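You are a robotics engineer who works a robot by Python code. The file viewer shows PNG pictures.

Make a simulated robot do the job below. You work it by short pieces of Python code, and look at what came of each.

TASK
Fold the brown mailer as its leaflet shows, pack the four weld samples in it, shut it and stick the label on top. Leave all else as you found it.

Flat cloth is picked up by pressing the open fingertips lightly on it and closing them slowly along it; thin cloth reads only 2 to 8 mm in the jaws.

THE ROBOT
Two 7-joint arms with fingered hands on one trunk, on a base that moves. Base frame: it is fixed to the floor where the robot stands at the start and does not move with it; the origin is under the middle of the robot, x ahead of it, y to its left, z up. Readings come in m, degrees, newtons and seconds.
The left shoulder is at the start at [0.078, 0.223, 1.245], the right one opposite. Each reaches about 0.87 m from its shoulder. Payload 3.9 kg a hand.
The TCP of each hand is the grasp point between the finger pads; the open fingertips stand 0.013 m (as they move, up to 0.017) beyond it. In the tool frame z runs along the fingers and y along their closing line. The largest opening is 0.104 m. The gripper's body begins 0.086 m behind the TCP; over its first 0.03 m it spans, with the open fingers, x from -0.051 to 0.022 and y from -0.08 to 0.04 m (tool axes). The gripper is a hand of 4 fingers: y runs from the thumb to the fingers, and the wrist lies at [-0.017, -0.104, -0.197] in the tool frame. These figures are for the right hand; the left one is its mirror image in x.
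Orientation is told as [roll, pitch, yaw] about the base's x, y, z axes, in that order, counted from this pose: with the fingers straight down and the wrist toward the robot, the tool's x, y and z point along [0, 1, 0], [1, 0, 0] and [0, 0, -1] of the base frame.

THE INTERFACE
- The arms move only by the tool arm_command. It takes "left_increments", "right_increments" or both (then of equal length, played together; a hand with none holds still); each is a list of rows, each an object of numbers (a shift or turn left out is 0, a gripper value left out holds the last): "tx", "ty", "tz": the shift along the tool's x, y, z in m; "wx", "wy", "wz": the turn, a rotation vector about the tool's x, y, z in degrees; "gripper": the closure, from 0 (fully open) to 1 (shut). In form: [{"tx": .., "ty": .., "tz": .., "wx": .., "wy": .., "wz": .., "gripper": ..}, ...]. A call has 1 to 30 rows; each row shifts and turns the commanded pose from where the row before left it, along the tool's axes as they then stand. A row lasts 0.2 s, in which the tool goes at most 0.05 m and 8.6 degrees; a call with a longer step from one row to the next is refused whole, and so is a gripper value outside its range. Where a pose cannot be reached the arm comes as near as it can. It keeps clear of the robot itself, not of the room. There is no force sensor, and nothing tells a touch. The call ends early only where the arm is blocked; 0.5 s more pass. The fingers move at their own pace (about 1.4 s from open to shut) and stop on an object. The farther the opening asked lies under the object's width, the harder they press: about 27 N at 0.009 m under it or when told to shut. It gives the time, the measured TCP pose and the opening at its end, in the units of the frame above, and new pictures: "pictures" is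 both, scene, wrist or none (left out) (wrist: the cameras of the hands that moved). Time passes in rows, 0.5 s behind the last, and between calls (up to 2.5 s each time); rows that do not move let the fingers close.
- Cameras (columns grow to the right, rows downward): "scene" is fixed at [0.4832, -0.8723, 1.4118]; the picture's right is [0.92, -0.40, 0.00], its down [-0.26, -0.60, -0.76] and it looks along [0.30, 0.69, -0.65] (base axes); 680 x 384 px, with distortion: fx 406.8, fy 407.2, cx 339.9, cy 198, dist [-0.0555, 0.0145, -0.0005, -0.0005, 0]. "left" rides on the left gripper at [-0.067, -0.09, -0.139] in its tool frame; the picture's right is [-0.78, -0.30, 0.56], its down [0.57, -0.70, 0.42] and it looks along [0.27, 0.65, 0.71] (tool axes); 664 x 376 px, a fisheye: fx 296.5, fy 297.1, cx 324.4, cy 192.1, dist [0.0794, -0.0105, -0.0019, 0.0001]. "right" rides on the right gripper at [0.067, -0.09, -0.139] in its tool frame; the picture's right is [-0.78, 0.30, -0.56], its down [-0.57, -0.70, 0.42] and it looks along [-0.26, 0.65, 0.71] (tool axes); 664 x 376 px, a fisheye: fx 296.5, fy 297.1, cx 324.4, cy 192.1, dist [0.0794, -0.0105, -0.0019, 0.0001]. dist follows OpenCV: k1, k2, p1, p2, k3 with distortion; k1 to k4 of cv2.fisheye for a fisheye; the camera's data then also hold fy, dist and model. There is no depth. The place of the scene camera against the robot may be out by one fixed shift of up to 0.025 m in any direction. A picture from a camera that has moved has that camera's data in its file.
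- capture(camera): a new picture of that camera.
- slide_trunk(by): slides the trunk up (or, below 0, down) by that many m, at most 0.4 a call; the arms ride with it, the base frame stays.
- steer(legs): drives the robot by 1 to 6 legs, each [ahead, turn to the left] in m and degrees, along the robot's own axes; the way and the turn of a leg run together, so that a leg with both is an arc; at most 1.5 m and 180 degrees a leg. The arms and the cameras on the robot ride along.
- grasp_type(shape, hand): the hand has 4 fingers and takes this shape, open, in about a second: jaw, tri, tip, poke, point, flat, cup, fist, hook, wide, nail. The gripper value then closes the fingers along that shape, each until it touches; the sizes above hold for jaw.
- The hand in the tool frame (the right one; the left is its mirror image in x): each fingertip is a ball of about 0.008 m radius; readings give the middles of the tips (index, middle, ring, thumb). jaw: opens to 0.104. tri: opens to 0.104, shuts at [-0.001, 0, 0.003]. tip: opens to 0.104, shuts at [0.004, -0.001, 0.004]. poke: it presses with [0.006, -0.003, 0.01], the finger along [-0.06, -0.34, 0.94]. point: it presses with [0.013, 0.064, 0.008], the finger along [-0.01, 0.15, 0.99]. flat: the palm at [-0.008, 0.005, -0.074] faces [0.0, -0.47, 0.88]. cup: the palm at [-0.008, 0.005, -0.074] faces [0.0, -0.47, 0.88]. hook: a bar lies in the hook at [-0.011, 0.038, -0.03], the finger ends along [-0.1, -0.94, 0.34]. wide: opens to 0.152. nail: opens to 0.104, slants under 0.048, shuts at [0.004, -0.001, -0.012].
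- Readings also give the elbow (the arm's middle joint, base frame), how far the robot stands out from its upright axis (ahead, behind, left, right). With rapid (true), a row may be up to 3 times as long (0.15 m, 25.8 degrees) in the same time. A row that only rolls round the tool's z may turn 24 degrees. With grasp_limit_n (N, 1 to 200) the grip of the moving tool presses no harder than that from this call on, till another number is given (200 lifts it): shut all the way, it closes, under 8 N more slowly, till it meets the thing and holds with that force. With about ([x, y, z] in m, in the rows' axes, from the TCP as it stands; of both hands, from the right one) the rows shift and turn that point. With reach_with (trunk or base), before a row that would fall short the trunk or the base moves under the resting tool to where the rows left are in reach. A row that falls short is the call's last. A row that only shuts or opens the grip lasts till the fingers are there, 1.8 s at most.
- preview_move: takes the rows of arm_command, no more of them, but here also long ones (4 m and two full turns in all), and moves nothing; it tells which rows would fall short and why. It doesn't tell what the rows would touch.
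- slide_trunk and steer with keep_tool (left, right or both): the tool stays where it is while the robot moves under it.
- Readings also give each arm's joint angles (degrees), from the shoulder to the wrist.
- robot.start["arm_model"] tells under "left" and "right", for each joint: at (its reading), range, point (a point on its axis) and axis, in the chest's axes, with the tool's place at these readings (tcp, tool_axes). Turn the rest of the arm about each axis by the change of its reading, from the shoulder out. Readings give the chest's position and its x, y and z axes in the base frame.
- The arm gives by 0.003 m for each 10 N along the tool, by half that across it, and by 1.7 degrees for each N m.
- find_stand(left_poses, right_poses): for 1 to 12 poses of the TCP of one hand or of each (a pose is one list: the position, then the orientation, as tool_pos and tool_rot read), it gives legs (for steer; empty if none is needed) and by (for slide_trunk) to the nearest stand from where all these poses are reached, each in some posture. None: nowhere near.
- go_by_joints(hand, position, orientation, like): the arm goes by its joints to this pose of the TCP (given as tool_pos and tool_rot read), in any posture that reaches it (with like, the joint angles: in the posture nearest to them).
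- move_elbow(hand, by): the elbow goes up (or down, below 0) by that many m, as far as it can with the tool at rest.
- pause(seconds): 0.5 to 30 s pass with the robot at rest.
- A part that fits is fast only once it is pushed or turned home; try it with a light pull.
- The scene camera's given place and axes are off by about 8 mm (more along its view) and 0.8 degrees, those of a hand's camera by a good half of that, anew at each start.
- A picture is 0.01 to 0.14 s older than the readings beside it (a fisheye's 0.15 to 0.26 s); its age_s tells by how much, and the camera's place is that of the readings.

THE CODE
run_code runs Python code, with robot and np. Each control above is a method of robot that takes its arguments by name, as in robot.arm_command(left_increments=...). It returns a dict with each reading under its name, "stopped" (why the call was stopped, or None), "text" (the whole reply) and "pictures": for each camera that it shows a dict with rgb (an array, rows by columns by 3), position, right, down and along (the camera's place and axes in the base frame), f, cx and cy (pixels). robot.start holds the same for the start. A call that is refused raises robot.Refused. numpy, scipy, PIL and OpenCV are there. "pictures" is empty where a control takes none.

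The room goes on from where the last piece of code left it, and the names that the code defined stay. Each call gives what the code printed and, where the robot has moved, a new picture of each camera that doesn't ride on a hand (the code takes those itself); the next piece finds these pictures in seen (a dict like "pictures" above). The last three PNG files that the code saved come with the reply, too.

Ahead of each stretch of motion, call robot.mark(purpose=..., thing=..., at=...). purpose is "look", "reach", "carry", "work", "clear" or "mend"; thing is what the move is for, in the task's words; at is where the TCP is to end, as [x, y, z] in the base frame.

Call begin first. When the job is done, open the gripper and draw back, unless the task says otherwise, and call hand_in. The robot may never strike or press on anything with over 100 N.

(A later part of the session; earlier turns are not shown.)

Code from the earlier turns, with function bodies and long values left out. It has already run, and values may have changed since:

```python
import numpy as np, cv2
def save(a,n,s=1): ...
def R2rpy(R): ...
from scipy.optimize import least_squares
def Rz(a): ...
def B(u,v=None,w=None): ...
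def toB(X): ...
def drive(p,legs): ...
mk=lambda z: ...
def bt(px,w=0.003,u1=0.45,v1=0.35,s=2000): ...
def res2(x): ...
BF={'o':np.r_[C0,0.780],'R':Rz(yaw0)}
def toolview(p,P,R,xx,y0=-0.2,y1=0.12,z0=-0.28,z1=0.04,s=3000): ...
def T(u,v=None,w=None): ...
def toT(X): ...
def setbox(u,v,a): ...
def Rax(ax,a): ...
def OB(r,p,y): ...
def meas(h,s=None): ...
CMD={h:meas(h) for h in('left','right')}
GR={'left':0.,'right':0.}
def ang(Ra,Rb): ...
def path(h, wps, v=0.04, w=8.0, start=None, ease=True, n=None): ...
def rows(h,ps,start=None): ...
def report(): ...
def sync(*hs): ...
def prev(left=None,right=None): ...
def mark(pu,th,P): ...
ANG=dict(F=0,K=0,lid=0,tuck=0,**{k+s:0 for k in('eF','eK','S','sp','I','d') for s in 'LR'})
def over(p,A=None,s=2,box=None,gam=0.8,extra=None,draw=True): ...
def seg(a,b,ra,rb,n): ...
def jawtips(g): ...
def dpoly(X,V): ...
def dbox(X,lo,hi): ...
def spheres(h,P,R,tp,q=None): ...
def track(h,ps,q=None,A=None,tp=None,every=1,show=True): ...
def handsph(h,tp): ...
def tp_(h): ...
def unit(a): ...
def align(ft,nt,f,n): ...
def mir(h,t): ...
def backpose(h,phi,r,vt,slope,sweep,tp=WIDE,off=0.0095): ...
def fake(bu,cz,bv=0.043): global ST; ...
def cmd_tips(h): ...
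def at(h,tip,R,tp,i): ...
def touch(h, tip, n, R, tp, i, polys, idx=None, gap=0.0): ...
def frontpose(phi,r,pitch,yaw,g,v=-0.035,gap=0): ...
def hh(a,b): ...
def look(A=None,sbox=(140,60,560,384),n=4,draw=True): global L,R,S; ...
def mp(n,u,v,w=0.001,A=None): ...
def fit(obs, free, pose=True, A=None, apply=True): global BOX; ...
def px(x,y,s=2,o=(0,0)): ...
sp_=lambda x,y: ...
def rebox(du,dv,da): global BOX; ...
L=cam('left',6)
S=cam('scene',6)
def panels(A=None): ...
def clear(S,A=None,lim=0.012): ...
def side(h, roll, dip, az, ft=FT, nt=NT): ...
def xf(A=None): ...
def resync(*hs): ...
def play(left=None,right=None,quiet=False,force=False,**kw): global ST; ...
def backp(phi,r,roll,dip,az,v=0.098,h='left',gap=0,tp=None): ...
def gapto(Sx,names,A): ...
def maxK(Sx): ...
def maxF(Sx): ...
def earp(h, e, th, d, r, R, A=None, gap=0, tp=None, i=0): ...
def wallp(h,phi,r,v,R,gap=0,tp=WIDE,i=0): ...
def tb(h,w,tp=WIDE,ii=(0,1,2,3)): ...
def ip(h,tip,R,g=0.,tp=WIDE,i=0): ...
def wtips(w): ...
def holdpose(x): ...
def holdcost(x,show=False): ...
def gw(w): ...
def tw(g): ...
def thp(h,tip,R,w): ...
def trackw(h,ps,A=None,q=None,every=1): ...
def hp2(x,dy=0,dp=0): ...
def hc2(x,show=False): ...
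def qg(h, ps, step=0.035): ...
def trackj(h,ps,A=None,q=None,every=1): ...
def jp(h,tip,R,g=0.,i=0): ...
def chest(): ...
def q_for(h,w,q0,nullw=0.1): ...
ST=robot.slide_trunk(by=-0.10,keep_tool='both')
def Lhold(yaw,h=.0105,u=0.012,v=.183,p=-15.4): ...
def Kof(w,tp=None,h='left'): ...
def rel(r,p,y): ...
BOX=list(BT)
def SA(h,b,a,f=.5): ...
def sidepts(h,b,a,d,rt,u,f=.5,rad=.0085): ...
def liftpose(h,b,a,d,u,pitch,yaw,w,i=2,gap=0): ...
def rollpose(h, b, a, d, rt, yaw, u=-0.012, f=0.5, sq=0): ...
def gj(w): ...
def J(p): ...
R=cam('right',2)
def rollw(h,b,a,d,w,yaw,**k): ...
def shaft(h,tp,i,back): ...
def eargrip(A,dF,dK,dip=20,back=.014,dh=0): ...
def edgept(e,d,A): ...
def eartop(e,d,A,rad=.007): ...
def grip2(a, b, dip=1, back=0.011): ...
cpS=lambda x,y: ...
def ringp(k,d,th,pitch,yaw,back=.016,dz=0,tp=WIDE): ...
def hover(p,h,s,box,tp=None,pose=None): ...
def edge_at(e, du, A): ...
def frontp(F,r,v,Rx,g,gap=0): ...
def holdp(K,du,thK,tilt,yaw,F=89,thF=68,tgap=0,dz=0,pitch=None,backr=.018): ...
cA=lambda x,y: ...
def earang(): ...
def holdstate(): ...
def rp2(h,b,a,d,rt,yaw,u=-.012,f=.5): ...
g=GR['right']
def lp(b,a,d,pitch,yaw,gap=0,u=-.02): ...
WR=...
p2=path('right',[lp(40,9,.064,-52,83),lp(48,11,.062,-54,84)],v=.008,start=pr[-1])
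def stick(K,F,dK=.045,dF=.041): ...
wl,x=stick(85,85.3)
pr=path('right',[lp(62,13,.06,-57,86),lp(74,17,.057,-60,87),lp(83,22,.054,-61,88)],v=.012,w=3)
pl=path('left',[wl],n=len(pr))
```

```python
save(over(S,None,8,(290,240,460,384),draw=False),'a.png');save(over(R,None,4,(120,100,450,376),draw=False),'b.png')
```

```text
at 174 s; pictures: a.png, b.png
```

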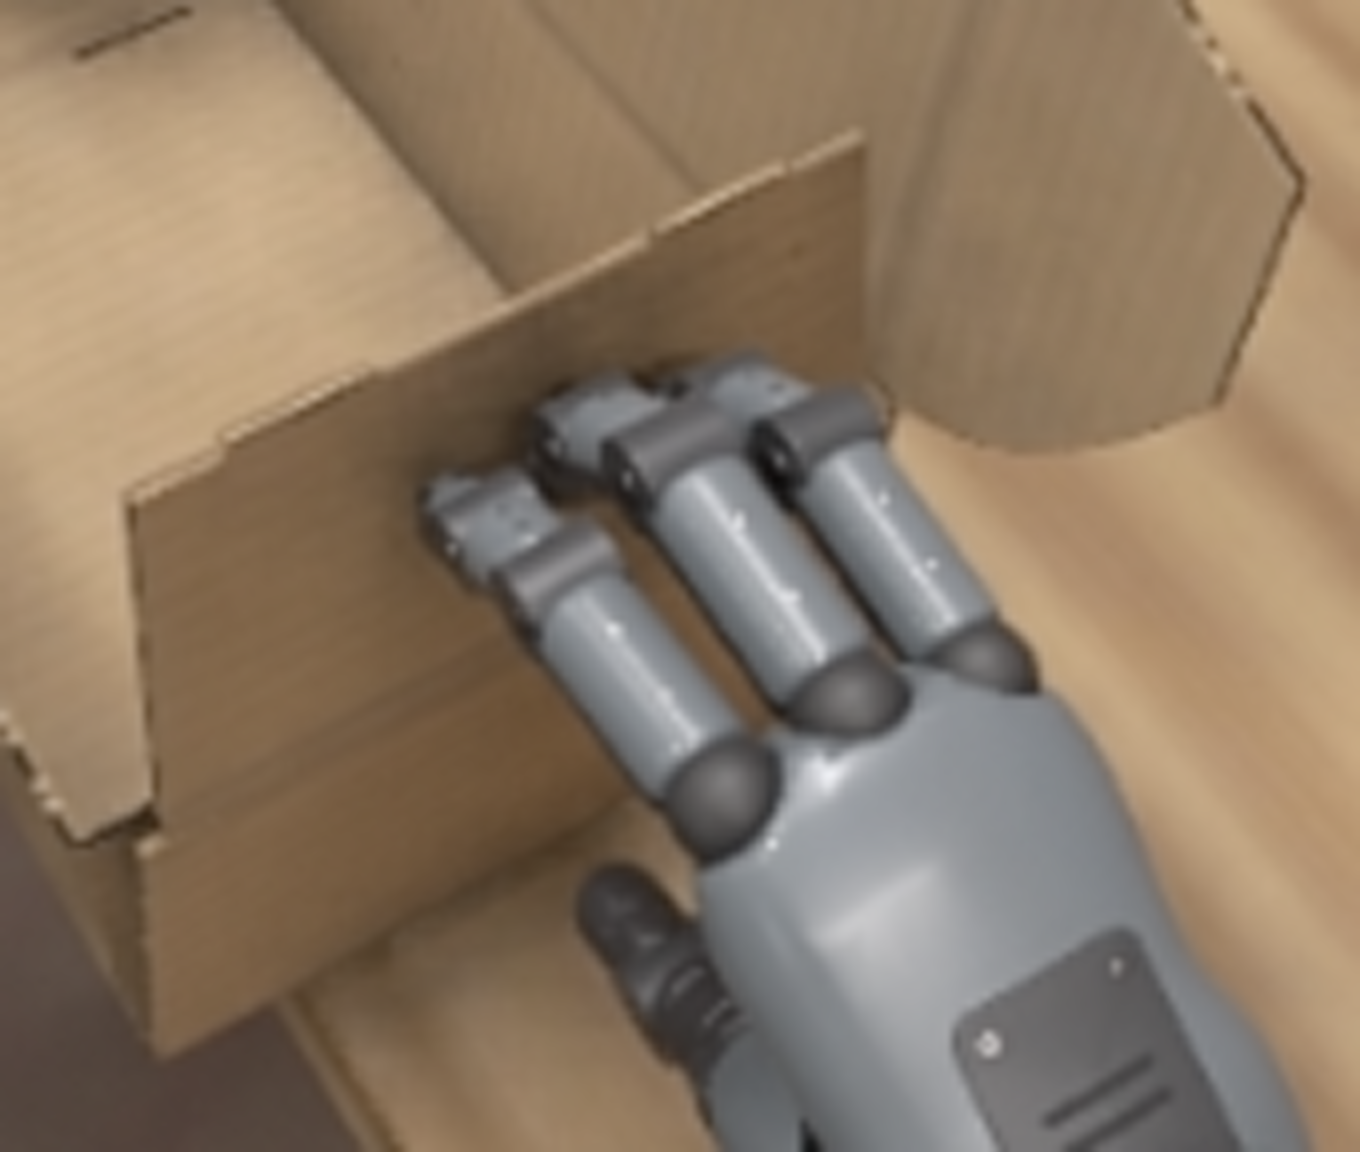

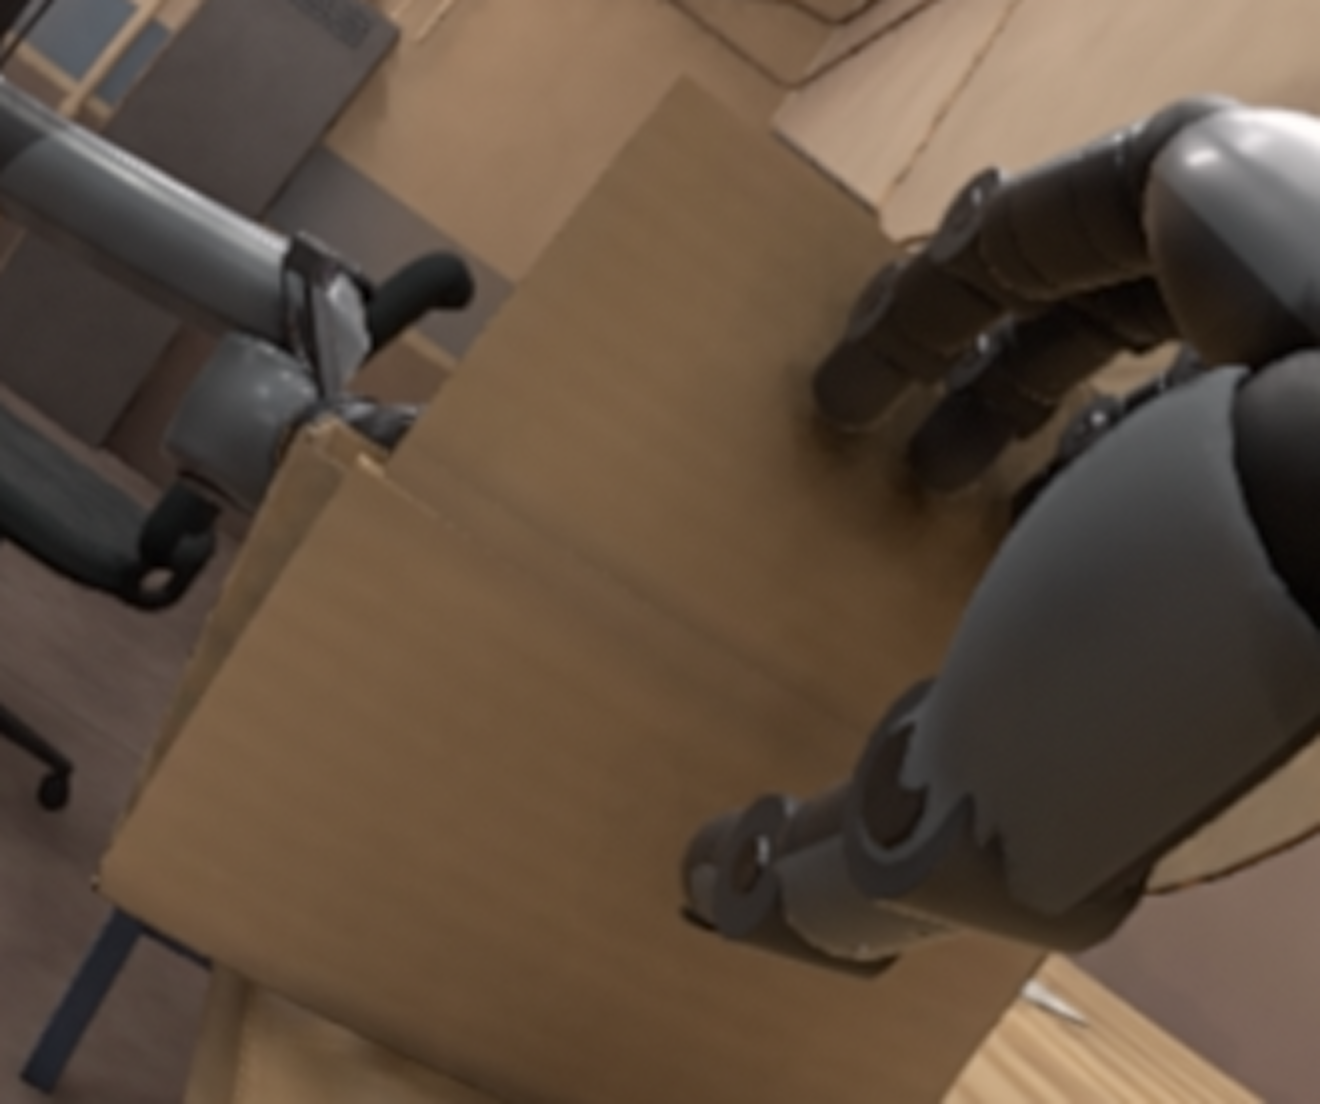

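```python
cA=lambda x,y:px(x,y,8,(290,240));cB=lambda x,y:px(x,y,4,(120,100))
obs=[(S,cpS(410,830),'floor',-.0585,.1167),(S,cpS(528,778),'floor',-.0255,.1167),(S,cpS(717,697),'floor',.0255,.1167),(S,cpS(830,651),'floor',.0585,.1167),
(S,cA(80,842),'F',-.162,-.12),(S,cpS(222,645),'F',-.162,.12),(S,cA(160,1058),'SR',-.081,-.1235),(S,cA(142,850),'SR',-.081,-.206),(S,cA(130,497),'IR',-.074,-.293),(S,cA(860,135),'IR',.074,-.293),
(R,cB(688,75),'IR',-.074,-.293),(R,cB(358,460),'SR',-.081,-.206),(R,cB(100,890),'SR',-.081,-.1235),(R,cB(310,432),'F',-.162,-.12),
(S,cA(1303,183),'dR',.282,-.186),(S,cA(1218,405),'dR',.228,-.186),(S,sp_(517,225),'dL',.282,.186),(S,cpS(615,383),'eKL',.144,.194),(S,cpS(398,452),'eFL',-.144,.194),(S,cpS(455,620),'eFL',-.086,.194)]
ANG.update(roll=-1,H=2)
fit(obs,['K','F','SR','IR','eKL','eFL','roll','H']);holdstate()
```

```text
box [-0.1451 -0.0189 -0.7598] {'K': 83.4, 'F': 83.7, 'SR': 87.3, 'IR': -2.2, 'eKL': 55.6, 'eFL': 52.0, 'roll': -1.1, 'H': 2.5} res [-0.5  0.4  0.3  0.2 -0.2  0.4  0.1 -0.1 -0.6 -0.  -0.3 -0.9 -0.2  0.   0.4 -0.1 -0.5 -0.   1.  -0.8 -0.  -0.1  1.4  0.4 -1.6 -0.3 -0.   0.4  0.1 -0.  -0.3
  0.2  0.1 -0.4  0.2  0.1  0.2  0.7 -0.3 -0.4]
eKL axis to edge 0.0096 at mm from tip 22 d 44
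eFL axis to edge 0.0125 at mm from tip 39 d 46
at 174 s; pictures: none, as the robot has not moved
```

```python
ANG.update(roll=0,H=0,**SA('right',88,5))
w_=.067;u0=-.02
W=[lp(91,22,.054,-62,88),lp(91,45,.052,-59,88)]
for a in(62,78):
    p,rt=rollw('right',89.5,a,.052,w_,88,u=u0);print(a,rt,R2rpy(BF['R'].T@p[1]));W.append((p[0],p[1],g))
trackj('right',W,[{**SA('right',b,a)} for b,a in((91,22),(91,45),(89.5,62),(89.5,78))])
pr=path('right',W,v=.008,w=3);print(len(pr));mark('work','brown mailer: right inner wall',pr[-1][0]);play(None,pr);ANG.update(SA('right',90,78));look();save(over(S,None,8,(290,240,460,384)),'a.png')
```

```text
62 0.056629251166998795 [  0.     -51.9797  88.    ]
78 0.050954995651499184 [  0.    -44.366  88.   ]
0 [[-0.02, -0.108, 0.146], [0.023, -0.113, 0.148], [-0.011, -0.15, 0.072]] [ -0.  33.   9.  99. 133. -89. -78.] e0.000 m25 IR:-1(#7)
1 [[-0.02, -0.089, 0.134], [0.023, -0.094, 0.136], [-0.011, -0.134, 0.063]] [ -0.  31.   8. 101. 128. -88. -77.] e0.000 m26 eFR:3(#46) SR:2(#46) IR:0(#7)
2 [[-0.02, -0.08, 0.124], [0.023, -0.085, 0.127], [-0.012, -0.134, 0.059]] [ -0.  33.   6. 105. 122. -86. -74.] e0.000 m29 eFR:3(#46) SR:0(#46) IR:0(#7)
3 [[-0.02, -0.072, 0.111], [0.023, -0.076, 0.114], [-0.012, -0.134, 0.054]] [ -0.  36.   4. 109. 117. -83. -71.] e0.000 m31 eFR:3(#46) SR:0(#46) IR:0(#7)
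12
left B [-0.0071  0.119   0.1072] err mm [ 0.1 -1.1  2.4] deg 0.4 w 0.0818 q [-23.5, 13.7, -5.4, 120.8, 115.7, -41.8, -19.4]
right B [-0.0095 -0.106   0.083 ] err mm [ 1.4 -0.8 -1.4] deg 0.4 w 0.0674 q [0.5, 43.4, -1.1, 108.4, 122.9, -77.6, -74.7]
at 176 s; pictures: scene, r.png, s.png, a.png
```

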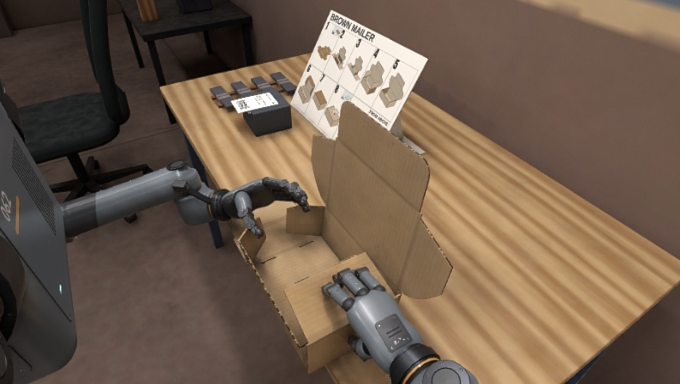

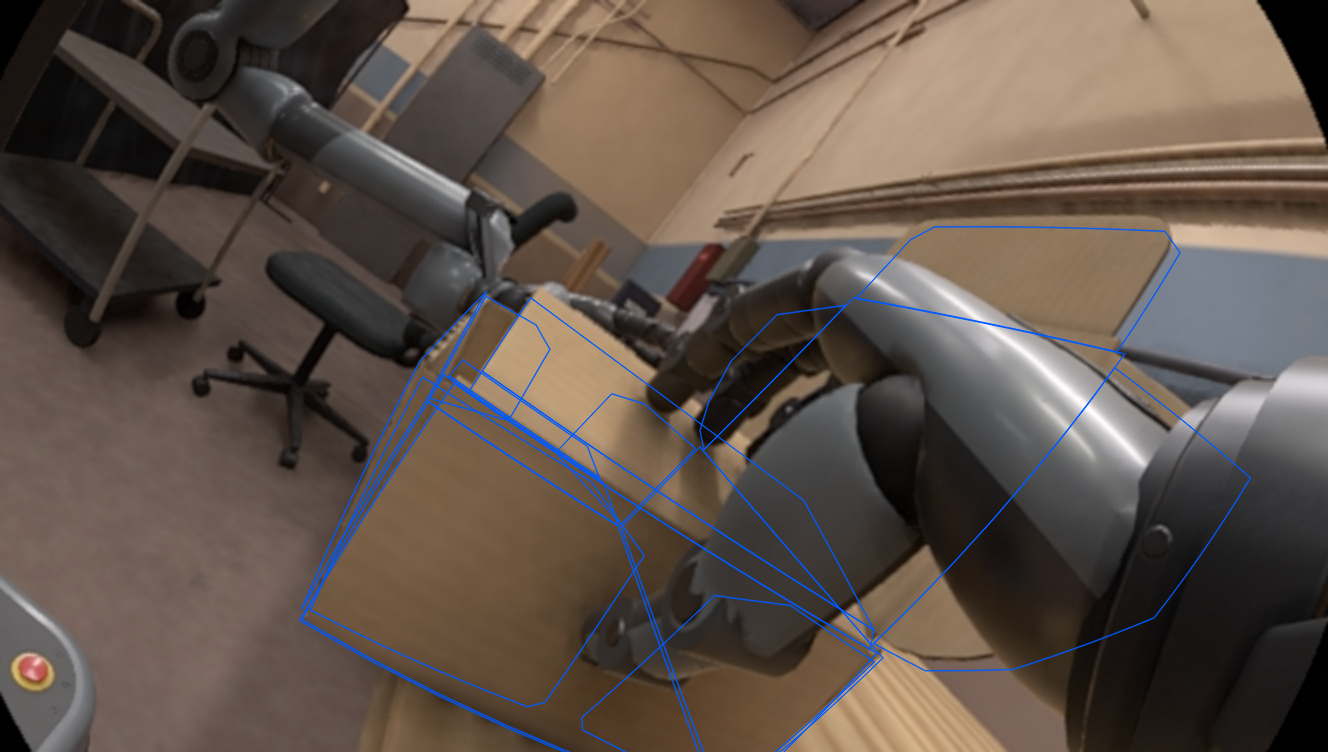

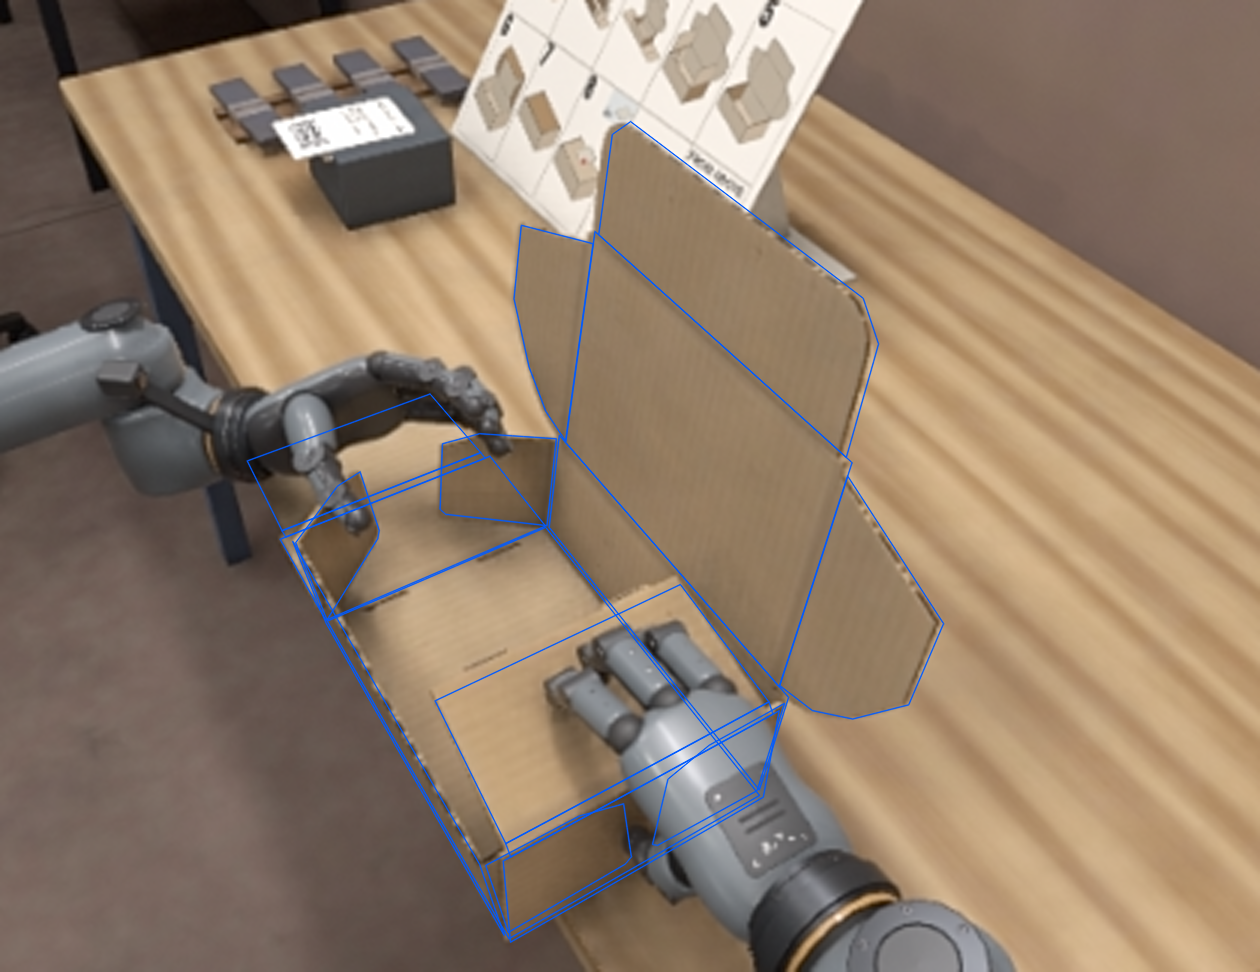

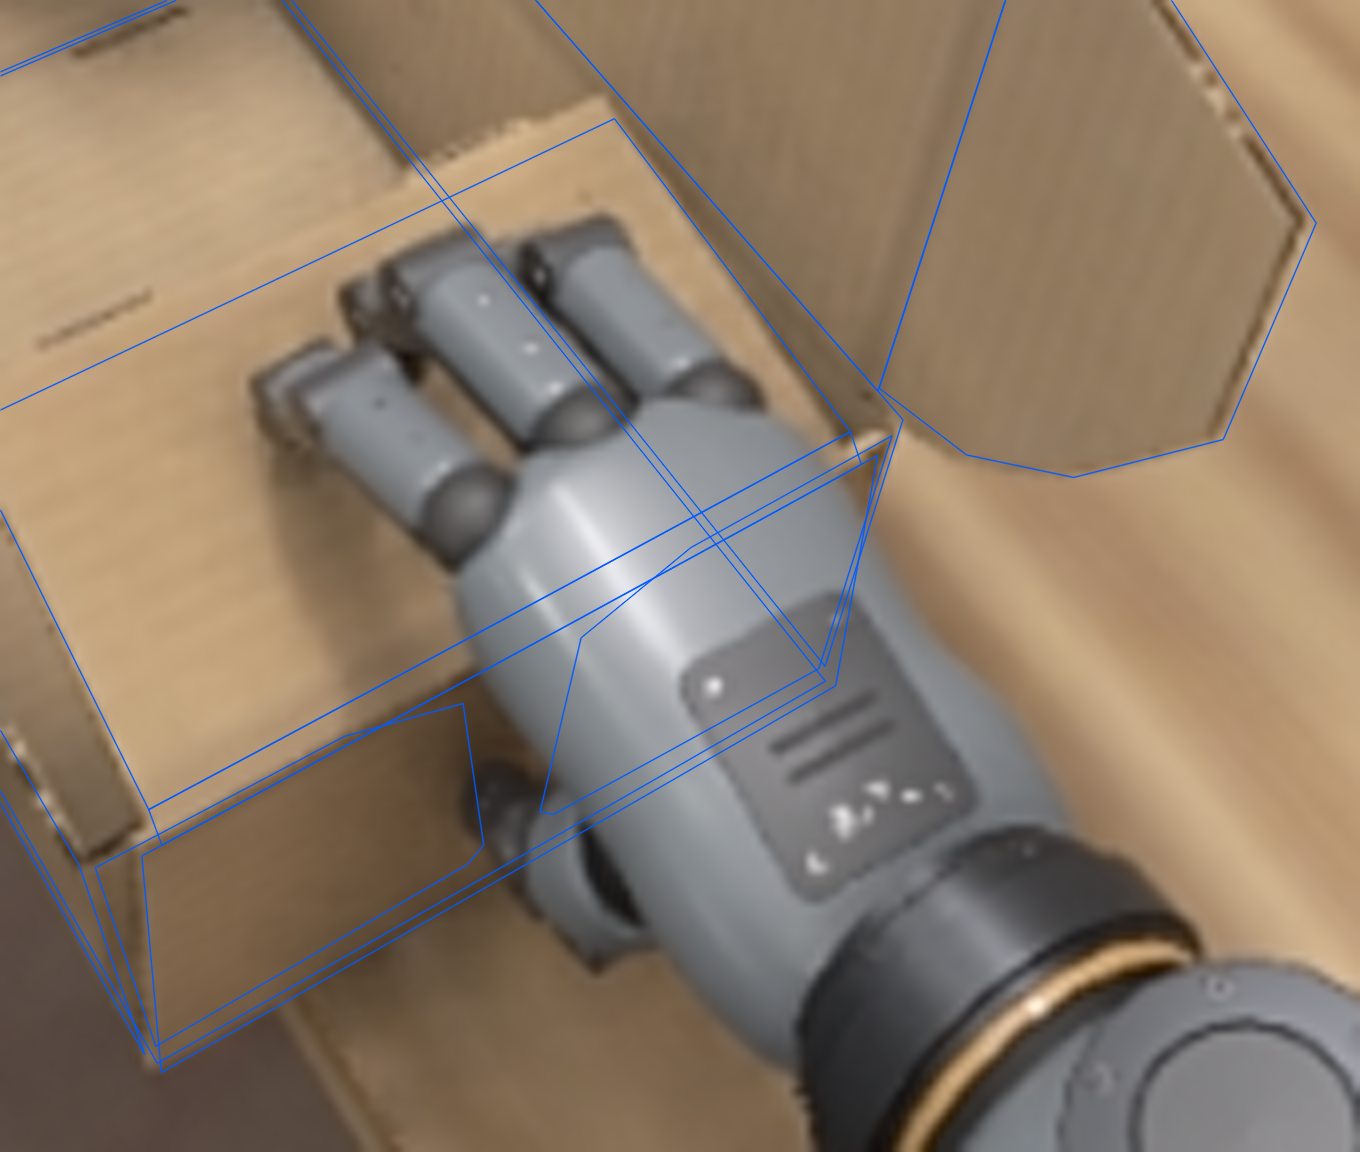

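```python
BOX[1]+=.001;setbox(*BOX)
W=[];AA=[]
for a in(95,112):
    p,rt=rollw('right',89.5,a,.052,w_,88,u=u0);print(a,rt,R2rpy(BF['R'].T@p[1]));W.append((p[0],p[1],g));AA.append(SA('right',89.5,a))
trackj('right',W,AA)
pr=path('right',W,v=.007,w=3);print(len(pr));play(None,pr);ANG.update(SA('right',90,112));look();save(over(S,None,8,(290,240,460,384),draw=False),'a.png')
```

```text
95 0.04005658767114136 [  0.     -39.8746  88.    ]
112 0.02306557133072539 [  0.     -40.4352  88.    ]
0 [[-0.02, -0.068, 0.095], [0.023, -0.072, 0.098], [-0.012, -0.134, 0.043]] [  1.  43.  -2. 110. 117. -77. -72.] e0.000 m33 eFR:3(#46) SR:0(#46) IR:0(#20)
1 [[-0.02, -0.068, 0.079], [0.023, -0.072, 0.082], [-0.012, -0.134, 0.026]] [  0.  41.  -3. 108. 116. -78. -75.] e0.000 m36 eFR:3(#46) SR:0(#46) IR:0(#20)
6
left B [-0.0071  0.1177  0.1058] err mm [ 0.  -1.4  1. ] deg 0.3 w 0.0818 q [-23.4, 13.7, -5.3, 120.7, 115.8, -41.8, -19.4]
right B [-0.011  -0.1041  0.0557] err mm [ 0.  -1.1  1.3] deg 0.2 w 0.0673 q [0.7, 43.4, -4.1, 107.8, 118.5, -76.4, -75.7]
at 178 s; pictures: scene, r.png, s.png, a.png
```

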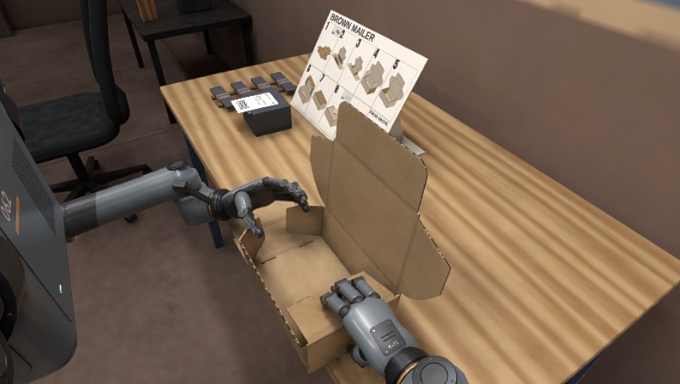

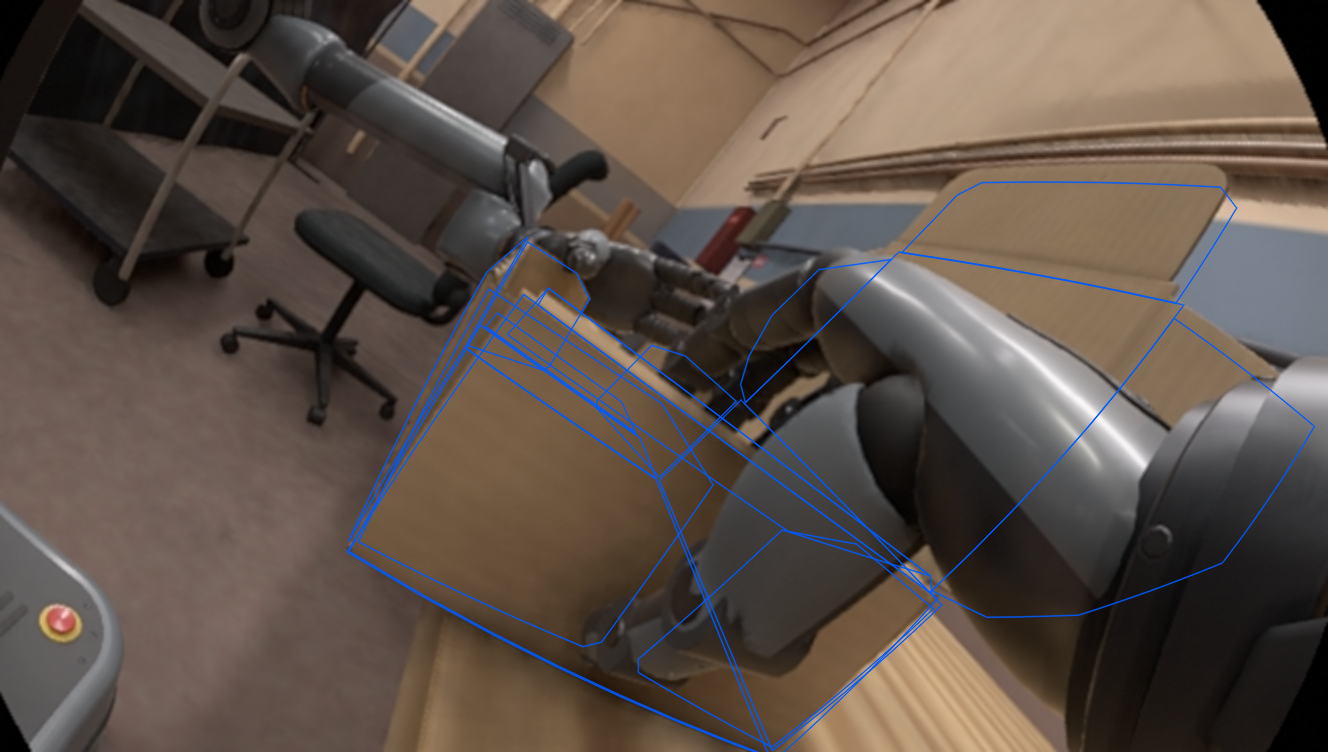

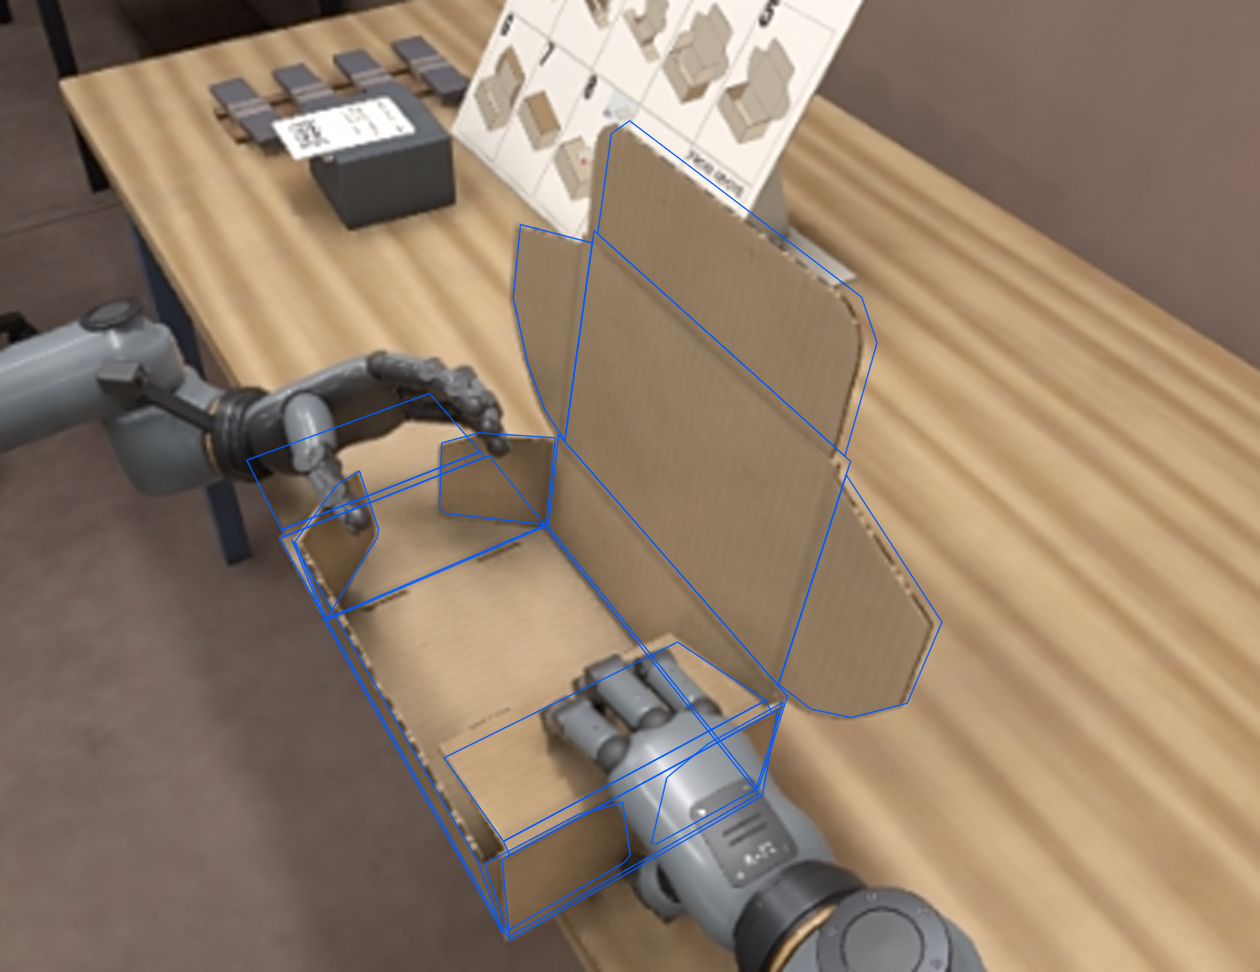

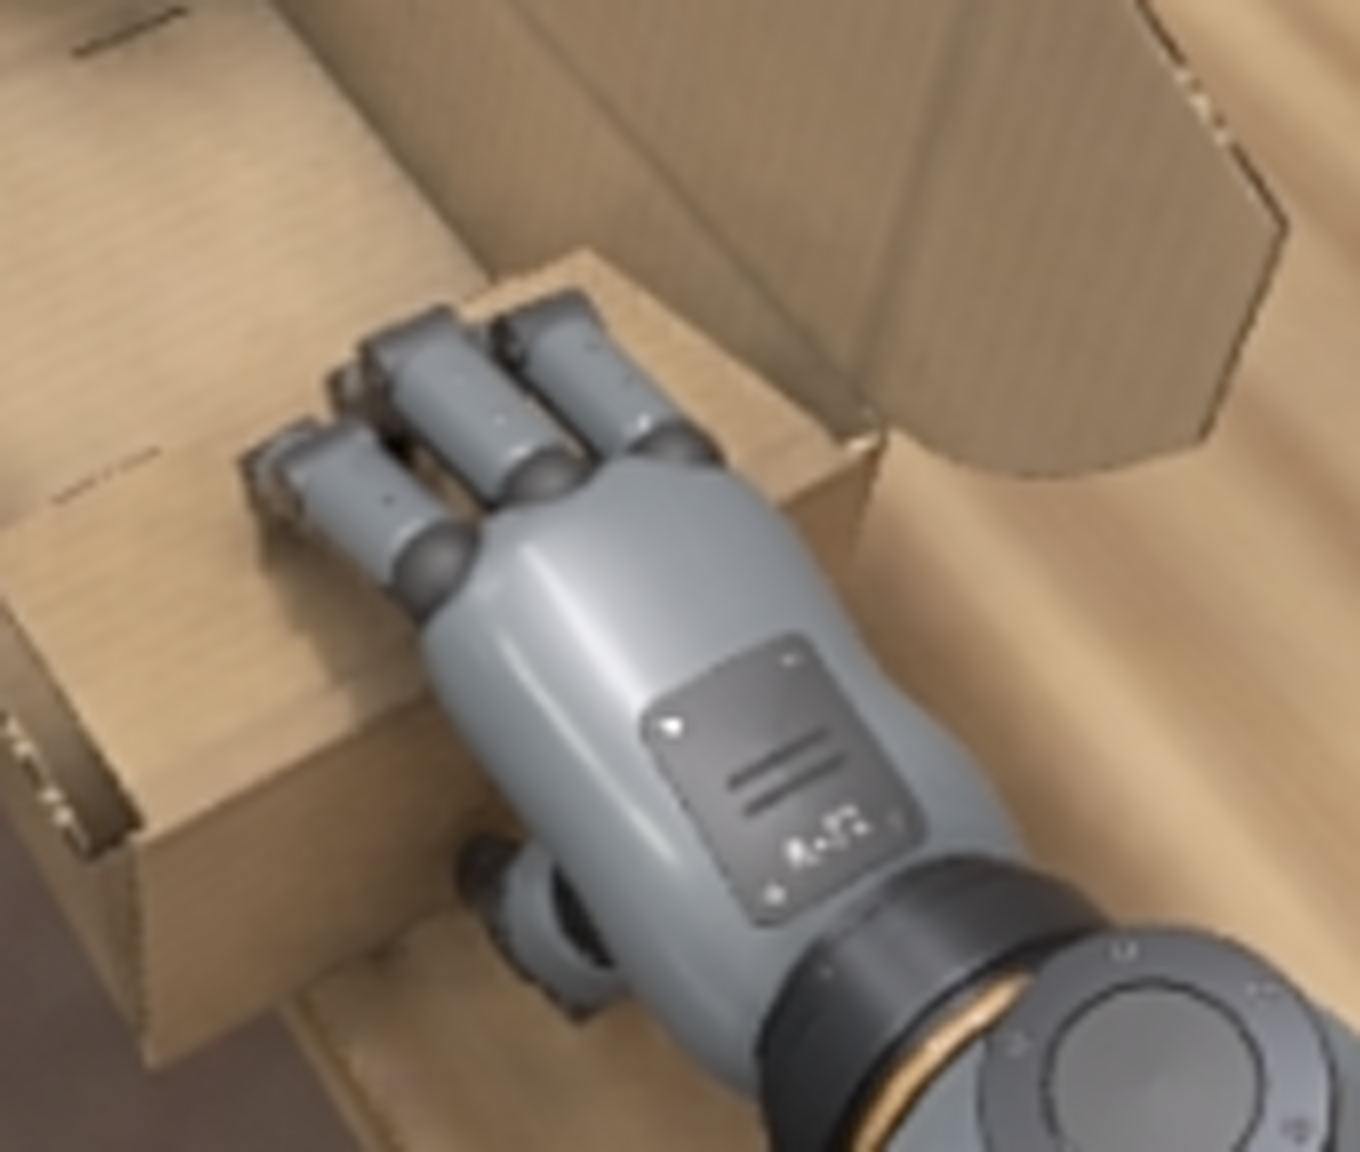

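```python
W=[];AA=[]
for a,d,rt in((125,.053,.025),(138,.054,.027),(150,.055,.029)):
    p=rollpose('right',89.5,a,d,rt,88,u=u0);print(a,R2rpy(BF['R'].T@p[1]),p[2]);W.append(J(p));AA.append(SA('right',89.5,a))
trackj('right',W,AA)
pr=path('right',W,v=.005,w=4,n=7,ease=False);print([round(x[2],3) for x in pr]);pr=qg('right',pr);play(None,pr);ANG.update(SA('right',90,150));look();save(over(S,None,8,(290,240,460,384),draw=False),'a.png')
```

```text
125 [  0.    -32.886  88.   ] 0.05646688238141988
138 [  0.     -24.6267  88.    ] 0.04527181557975799
150 [  0.     -15.8227  88.    ] 0.03456428083298176
0 [[-0.02, -0.071, 0.066], [0.022, -0.075, 0.069], [-0.012, -0.134, 0.028]] [  1.  46.  -6. 112. 112. -74. -71.] e0.000 m32 eFR:2(#46) SR:0(#46) IR:0(#20)
1 [[-0.02, -0.076, 0.054], [0.021, -0.08, 0.058], [-0.013, -0.134, 0.03]] [  3.  49.  -9. 116. 105. -73. -65.] e0.000 m28 eFR:2(#46) SR:0(#46) IR:-1(#20)
2 [[-0.02, -0.084, 0.044], [0.02, -0.086, 0.048], [-0.013, -0.134, 0.032]] [  6.  54. -14. 119.  99. -71. -58.] e0.000 m24 eFR:2(#46) SR:0(#46) IR:-1(#20)
[0.398, 0.449, 0.496, 0.542, 0.585, 0.627, 0.668]
left B [-0.0071  0.118   0.1057] err mm [ 0.1 -1.1  0.9] deg 0.2 w 0.0818 q [-23.5, 13.6, -5.3, 120.5, 115.9, -41.9, -19.6]
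right B [-0.011  -0.1086  0.0416] err mm [1.2 0.8 0.4] deg 0.3 w 0.0437 q [5.8, 54.0, -14.1, 119.3, 98.9, -70.8, -58.4]
at 181 s; pictures: scene, r.png, s.png, a.png
```

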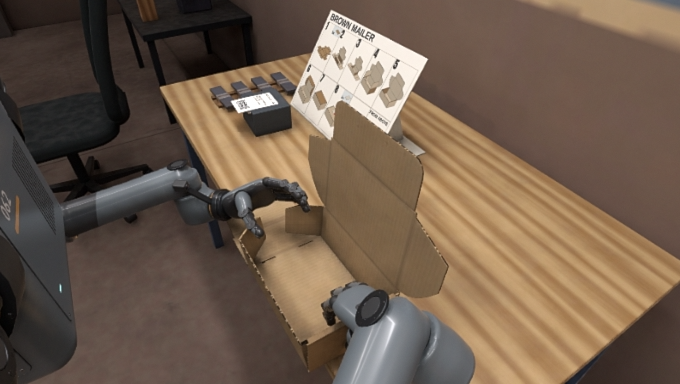

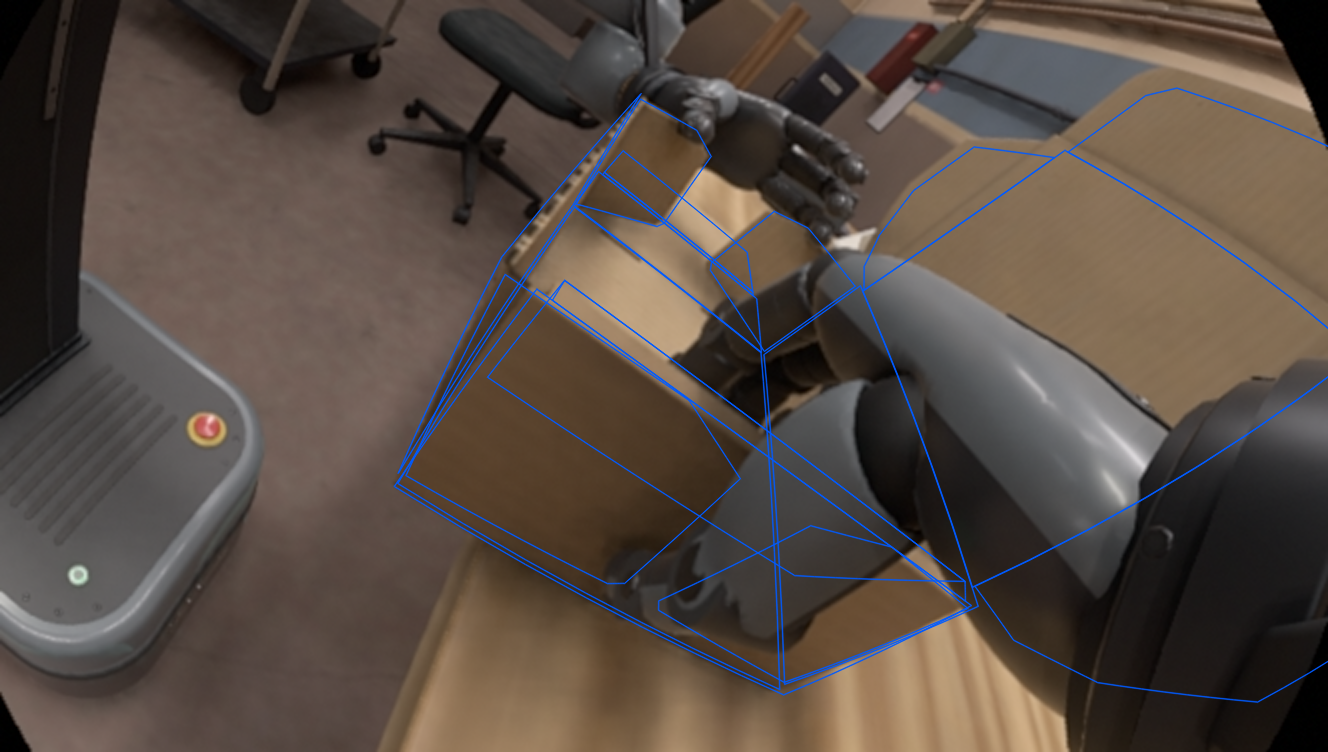

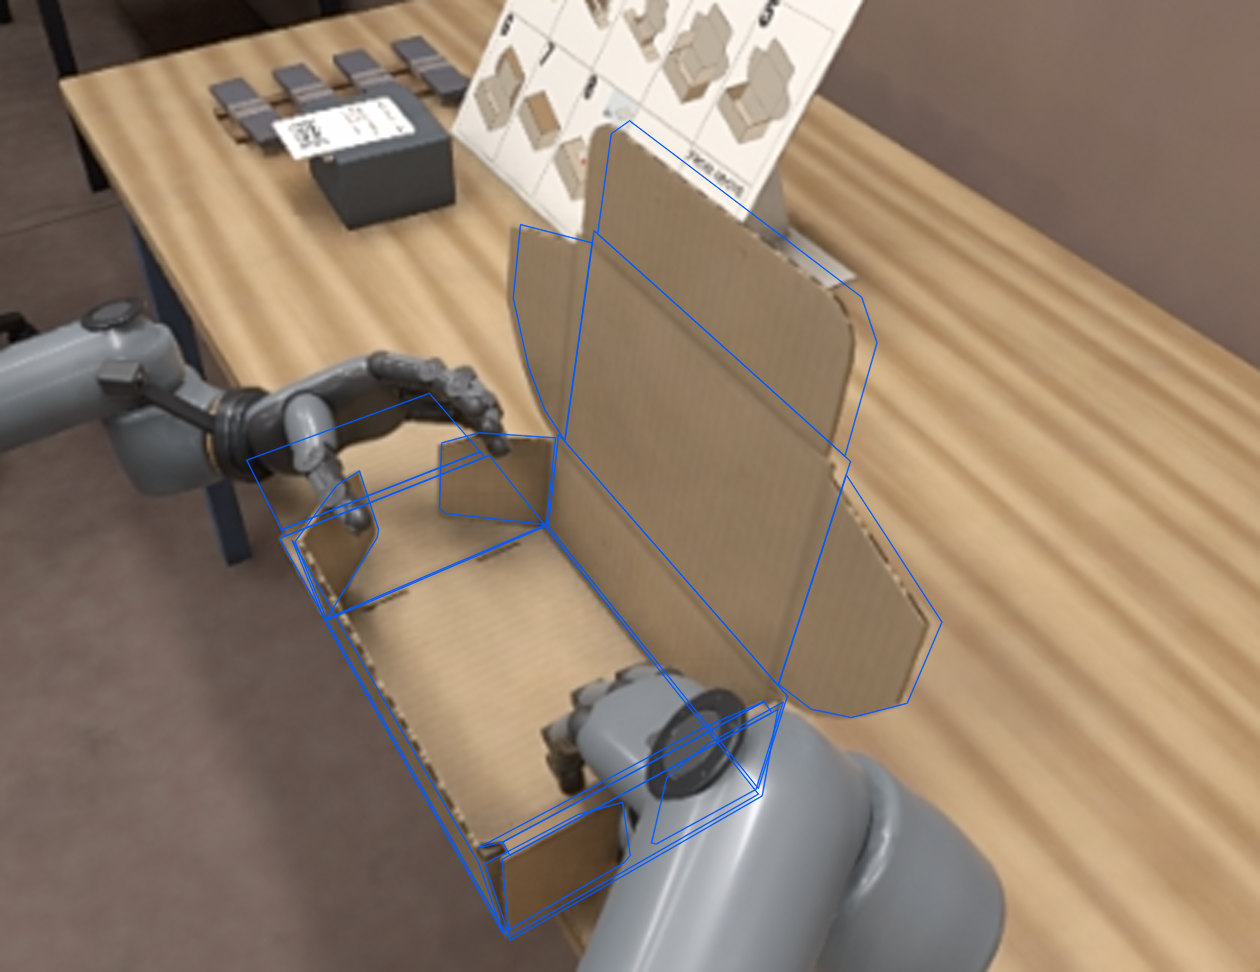

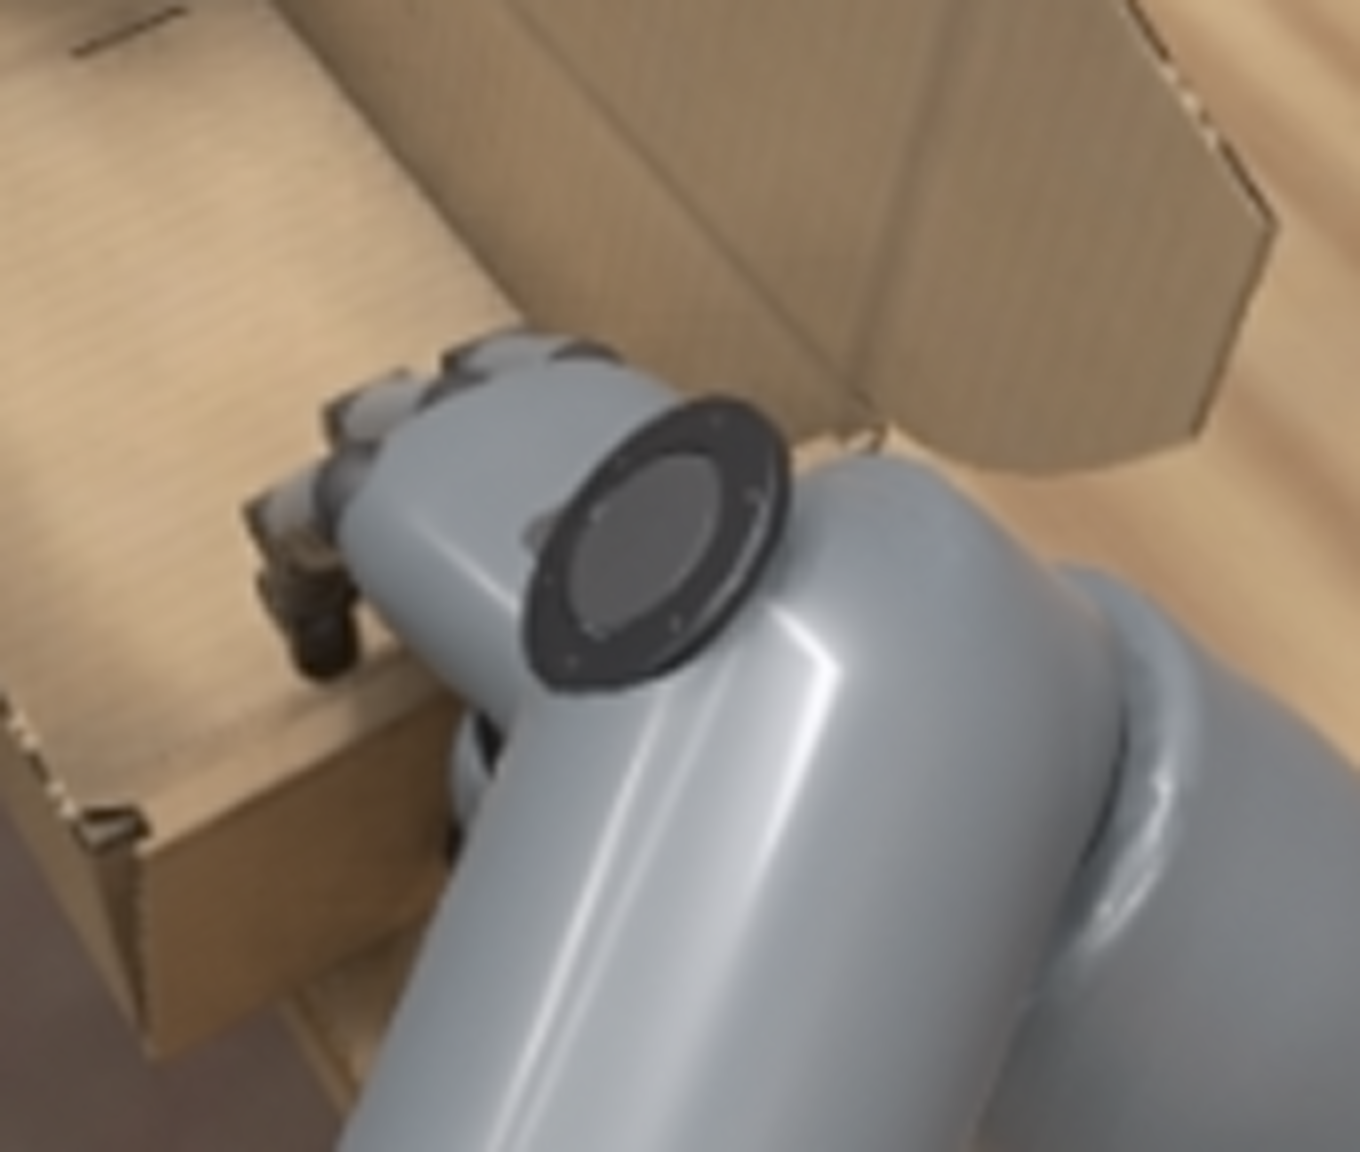

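```python
def tipsB(h):
    P,Rm=meas(h)[:2];return np.array([toB(P+Rm@np.array(t)) for t in ST[h+'_fingertips']])
print(np.array(ST['right_fingertips']));print(tipsB('right'))
save(over(L,None,3,(250,150,664,376)),'c.png');save(over(R,None,4,(170,100,520,376),draw=False),'b.png')
```

```text
[[ 0.01    0.0315  0.0041]
 [-0.0111  0.032   0.0032]
 [-0.0325  0.0378  0.0004]
 [-0.0001 -0.026   0.0031]]
[[-0.0201 -0.0769  0.0462]
 [ 0.001  -0.0773  0.0473]
 [ 0.0226 -0.0732  0.0516]
 [-0.0117 -0.1328  0.0315]]
at 181 s; pictures: c.png, b.png
```

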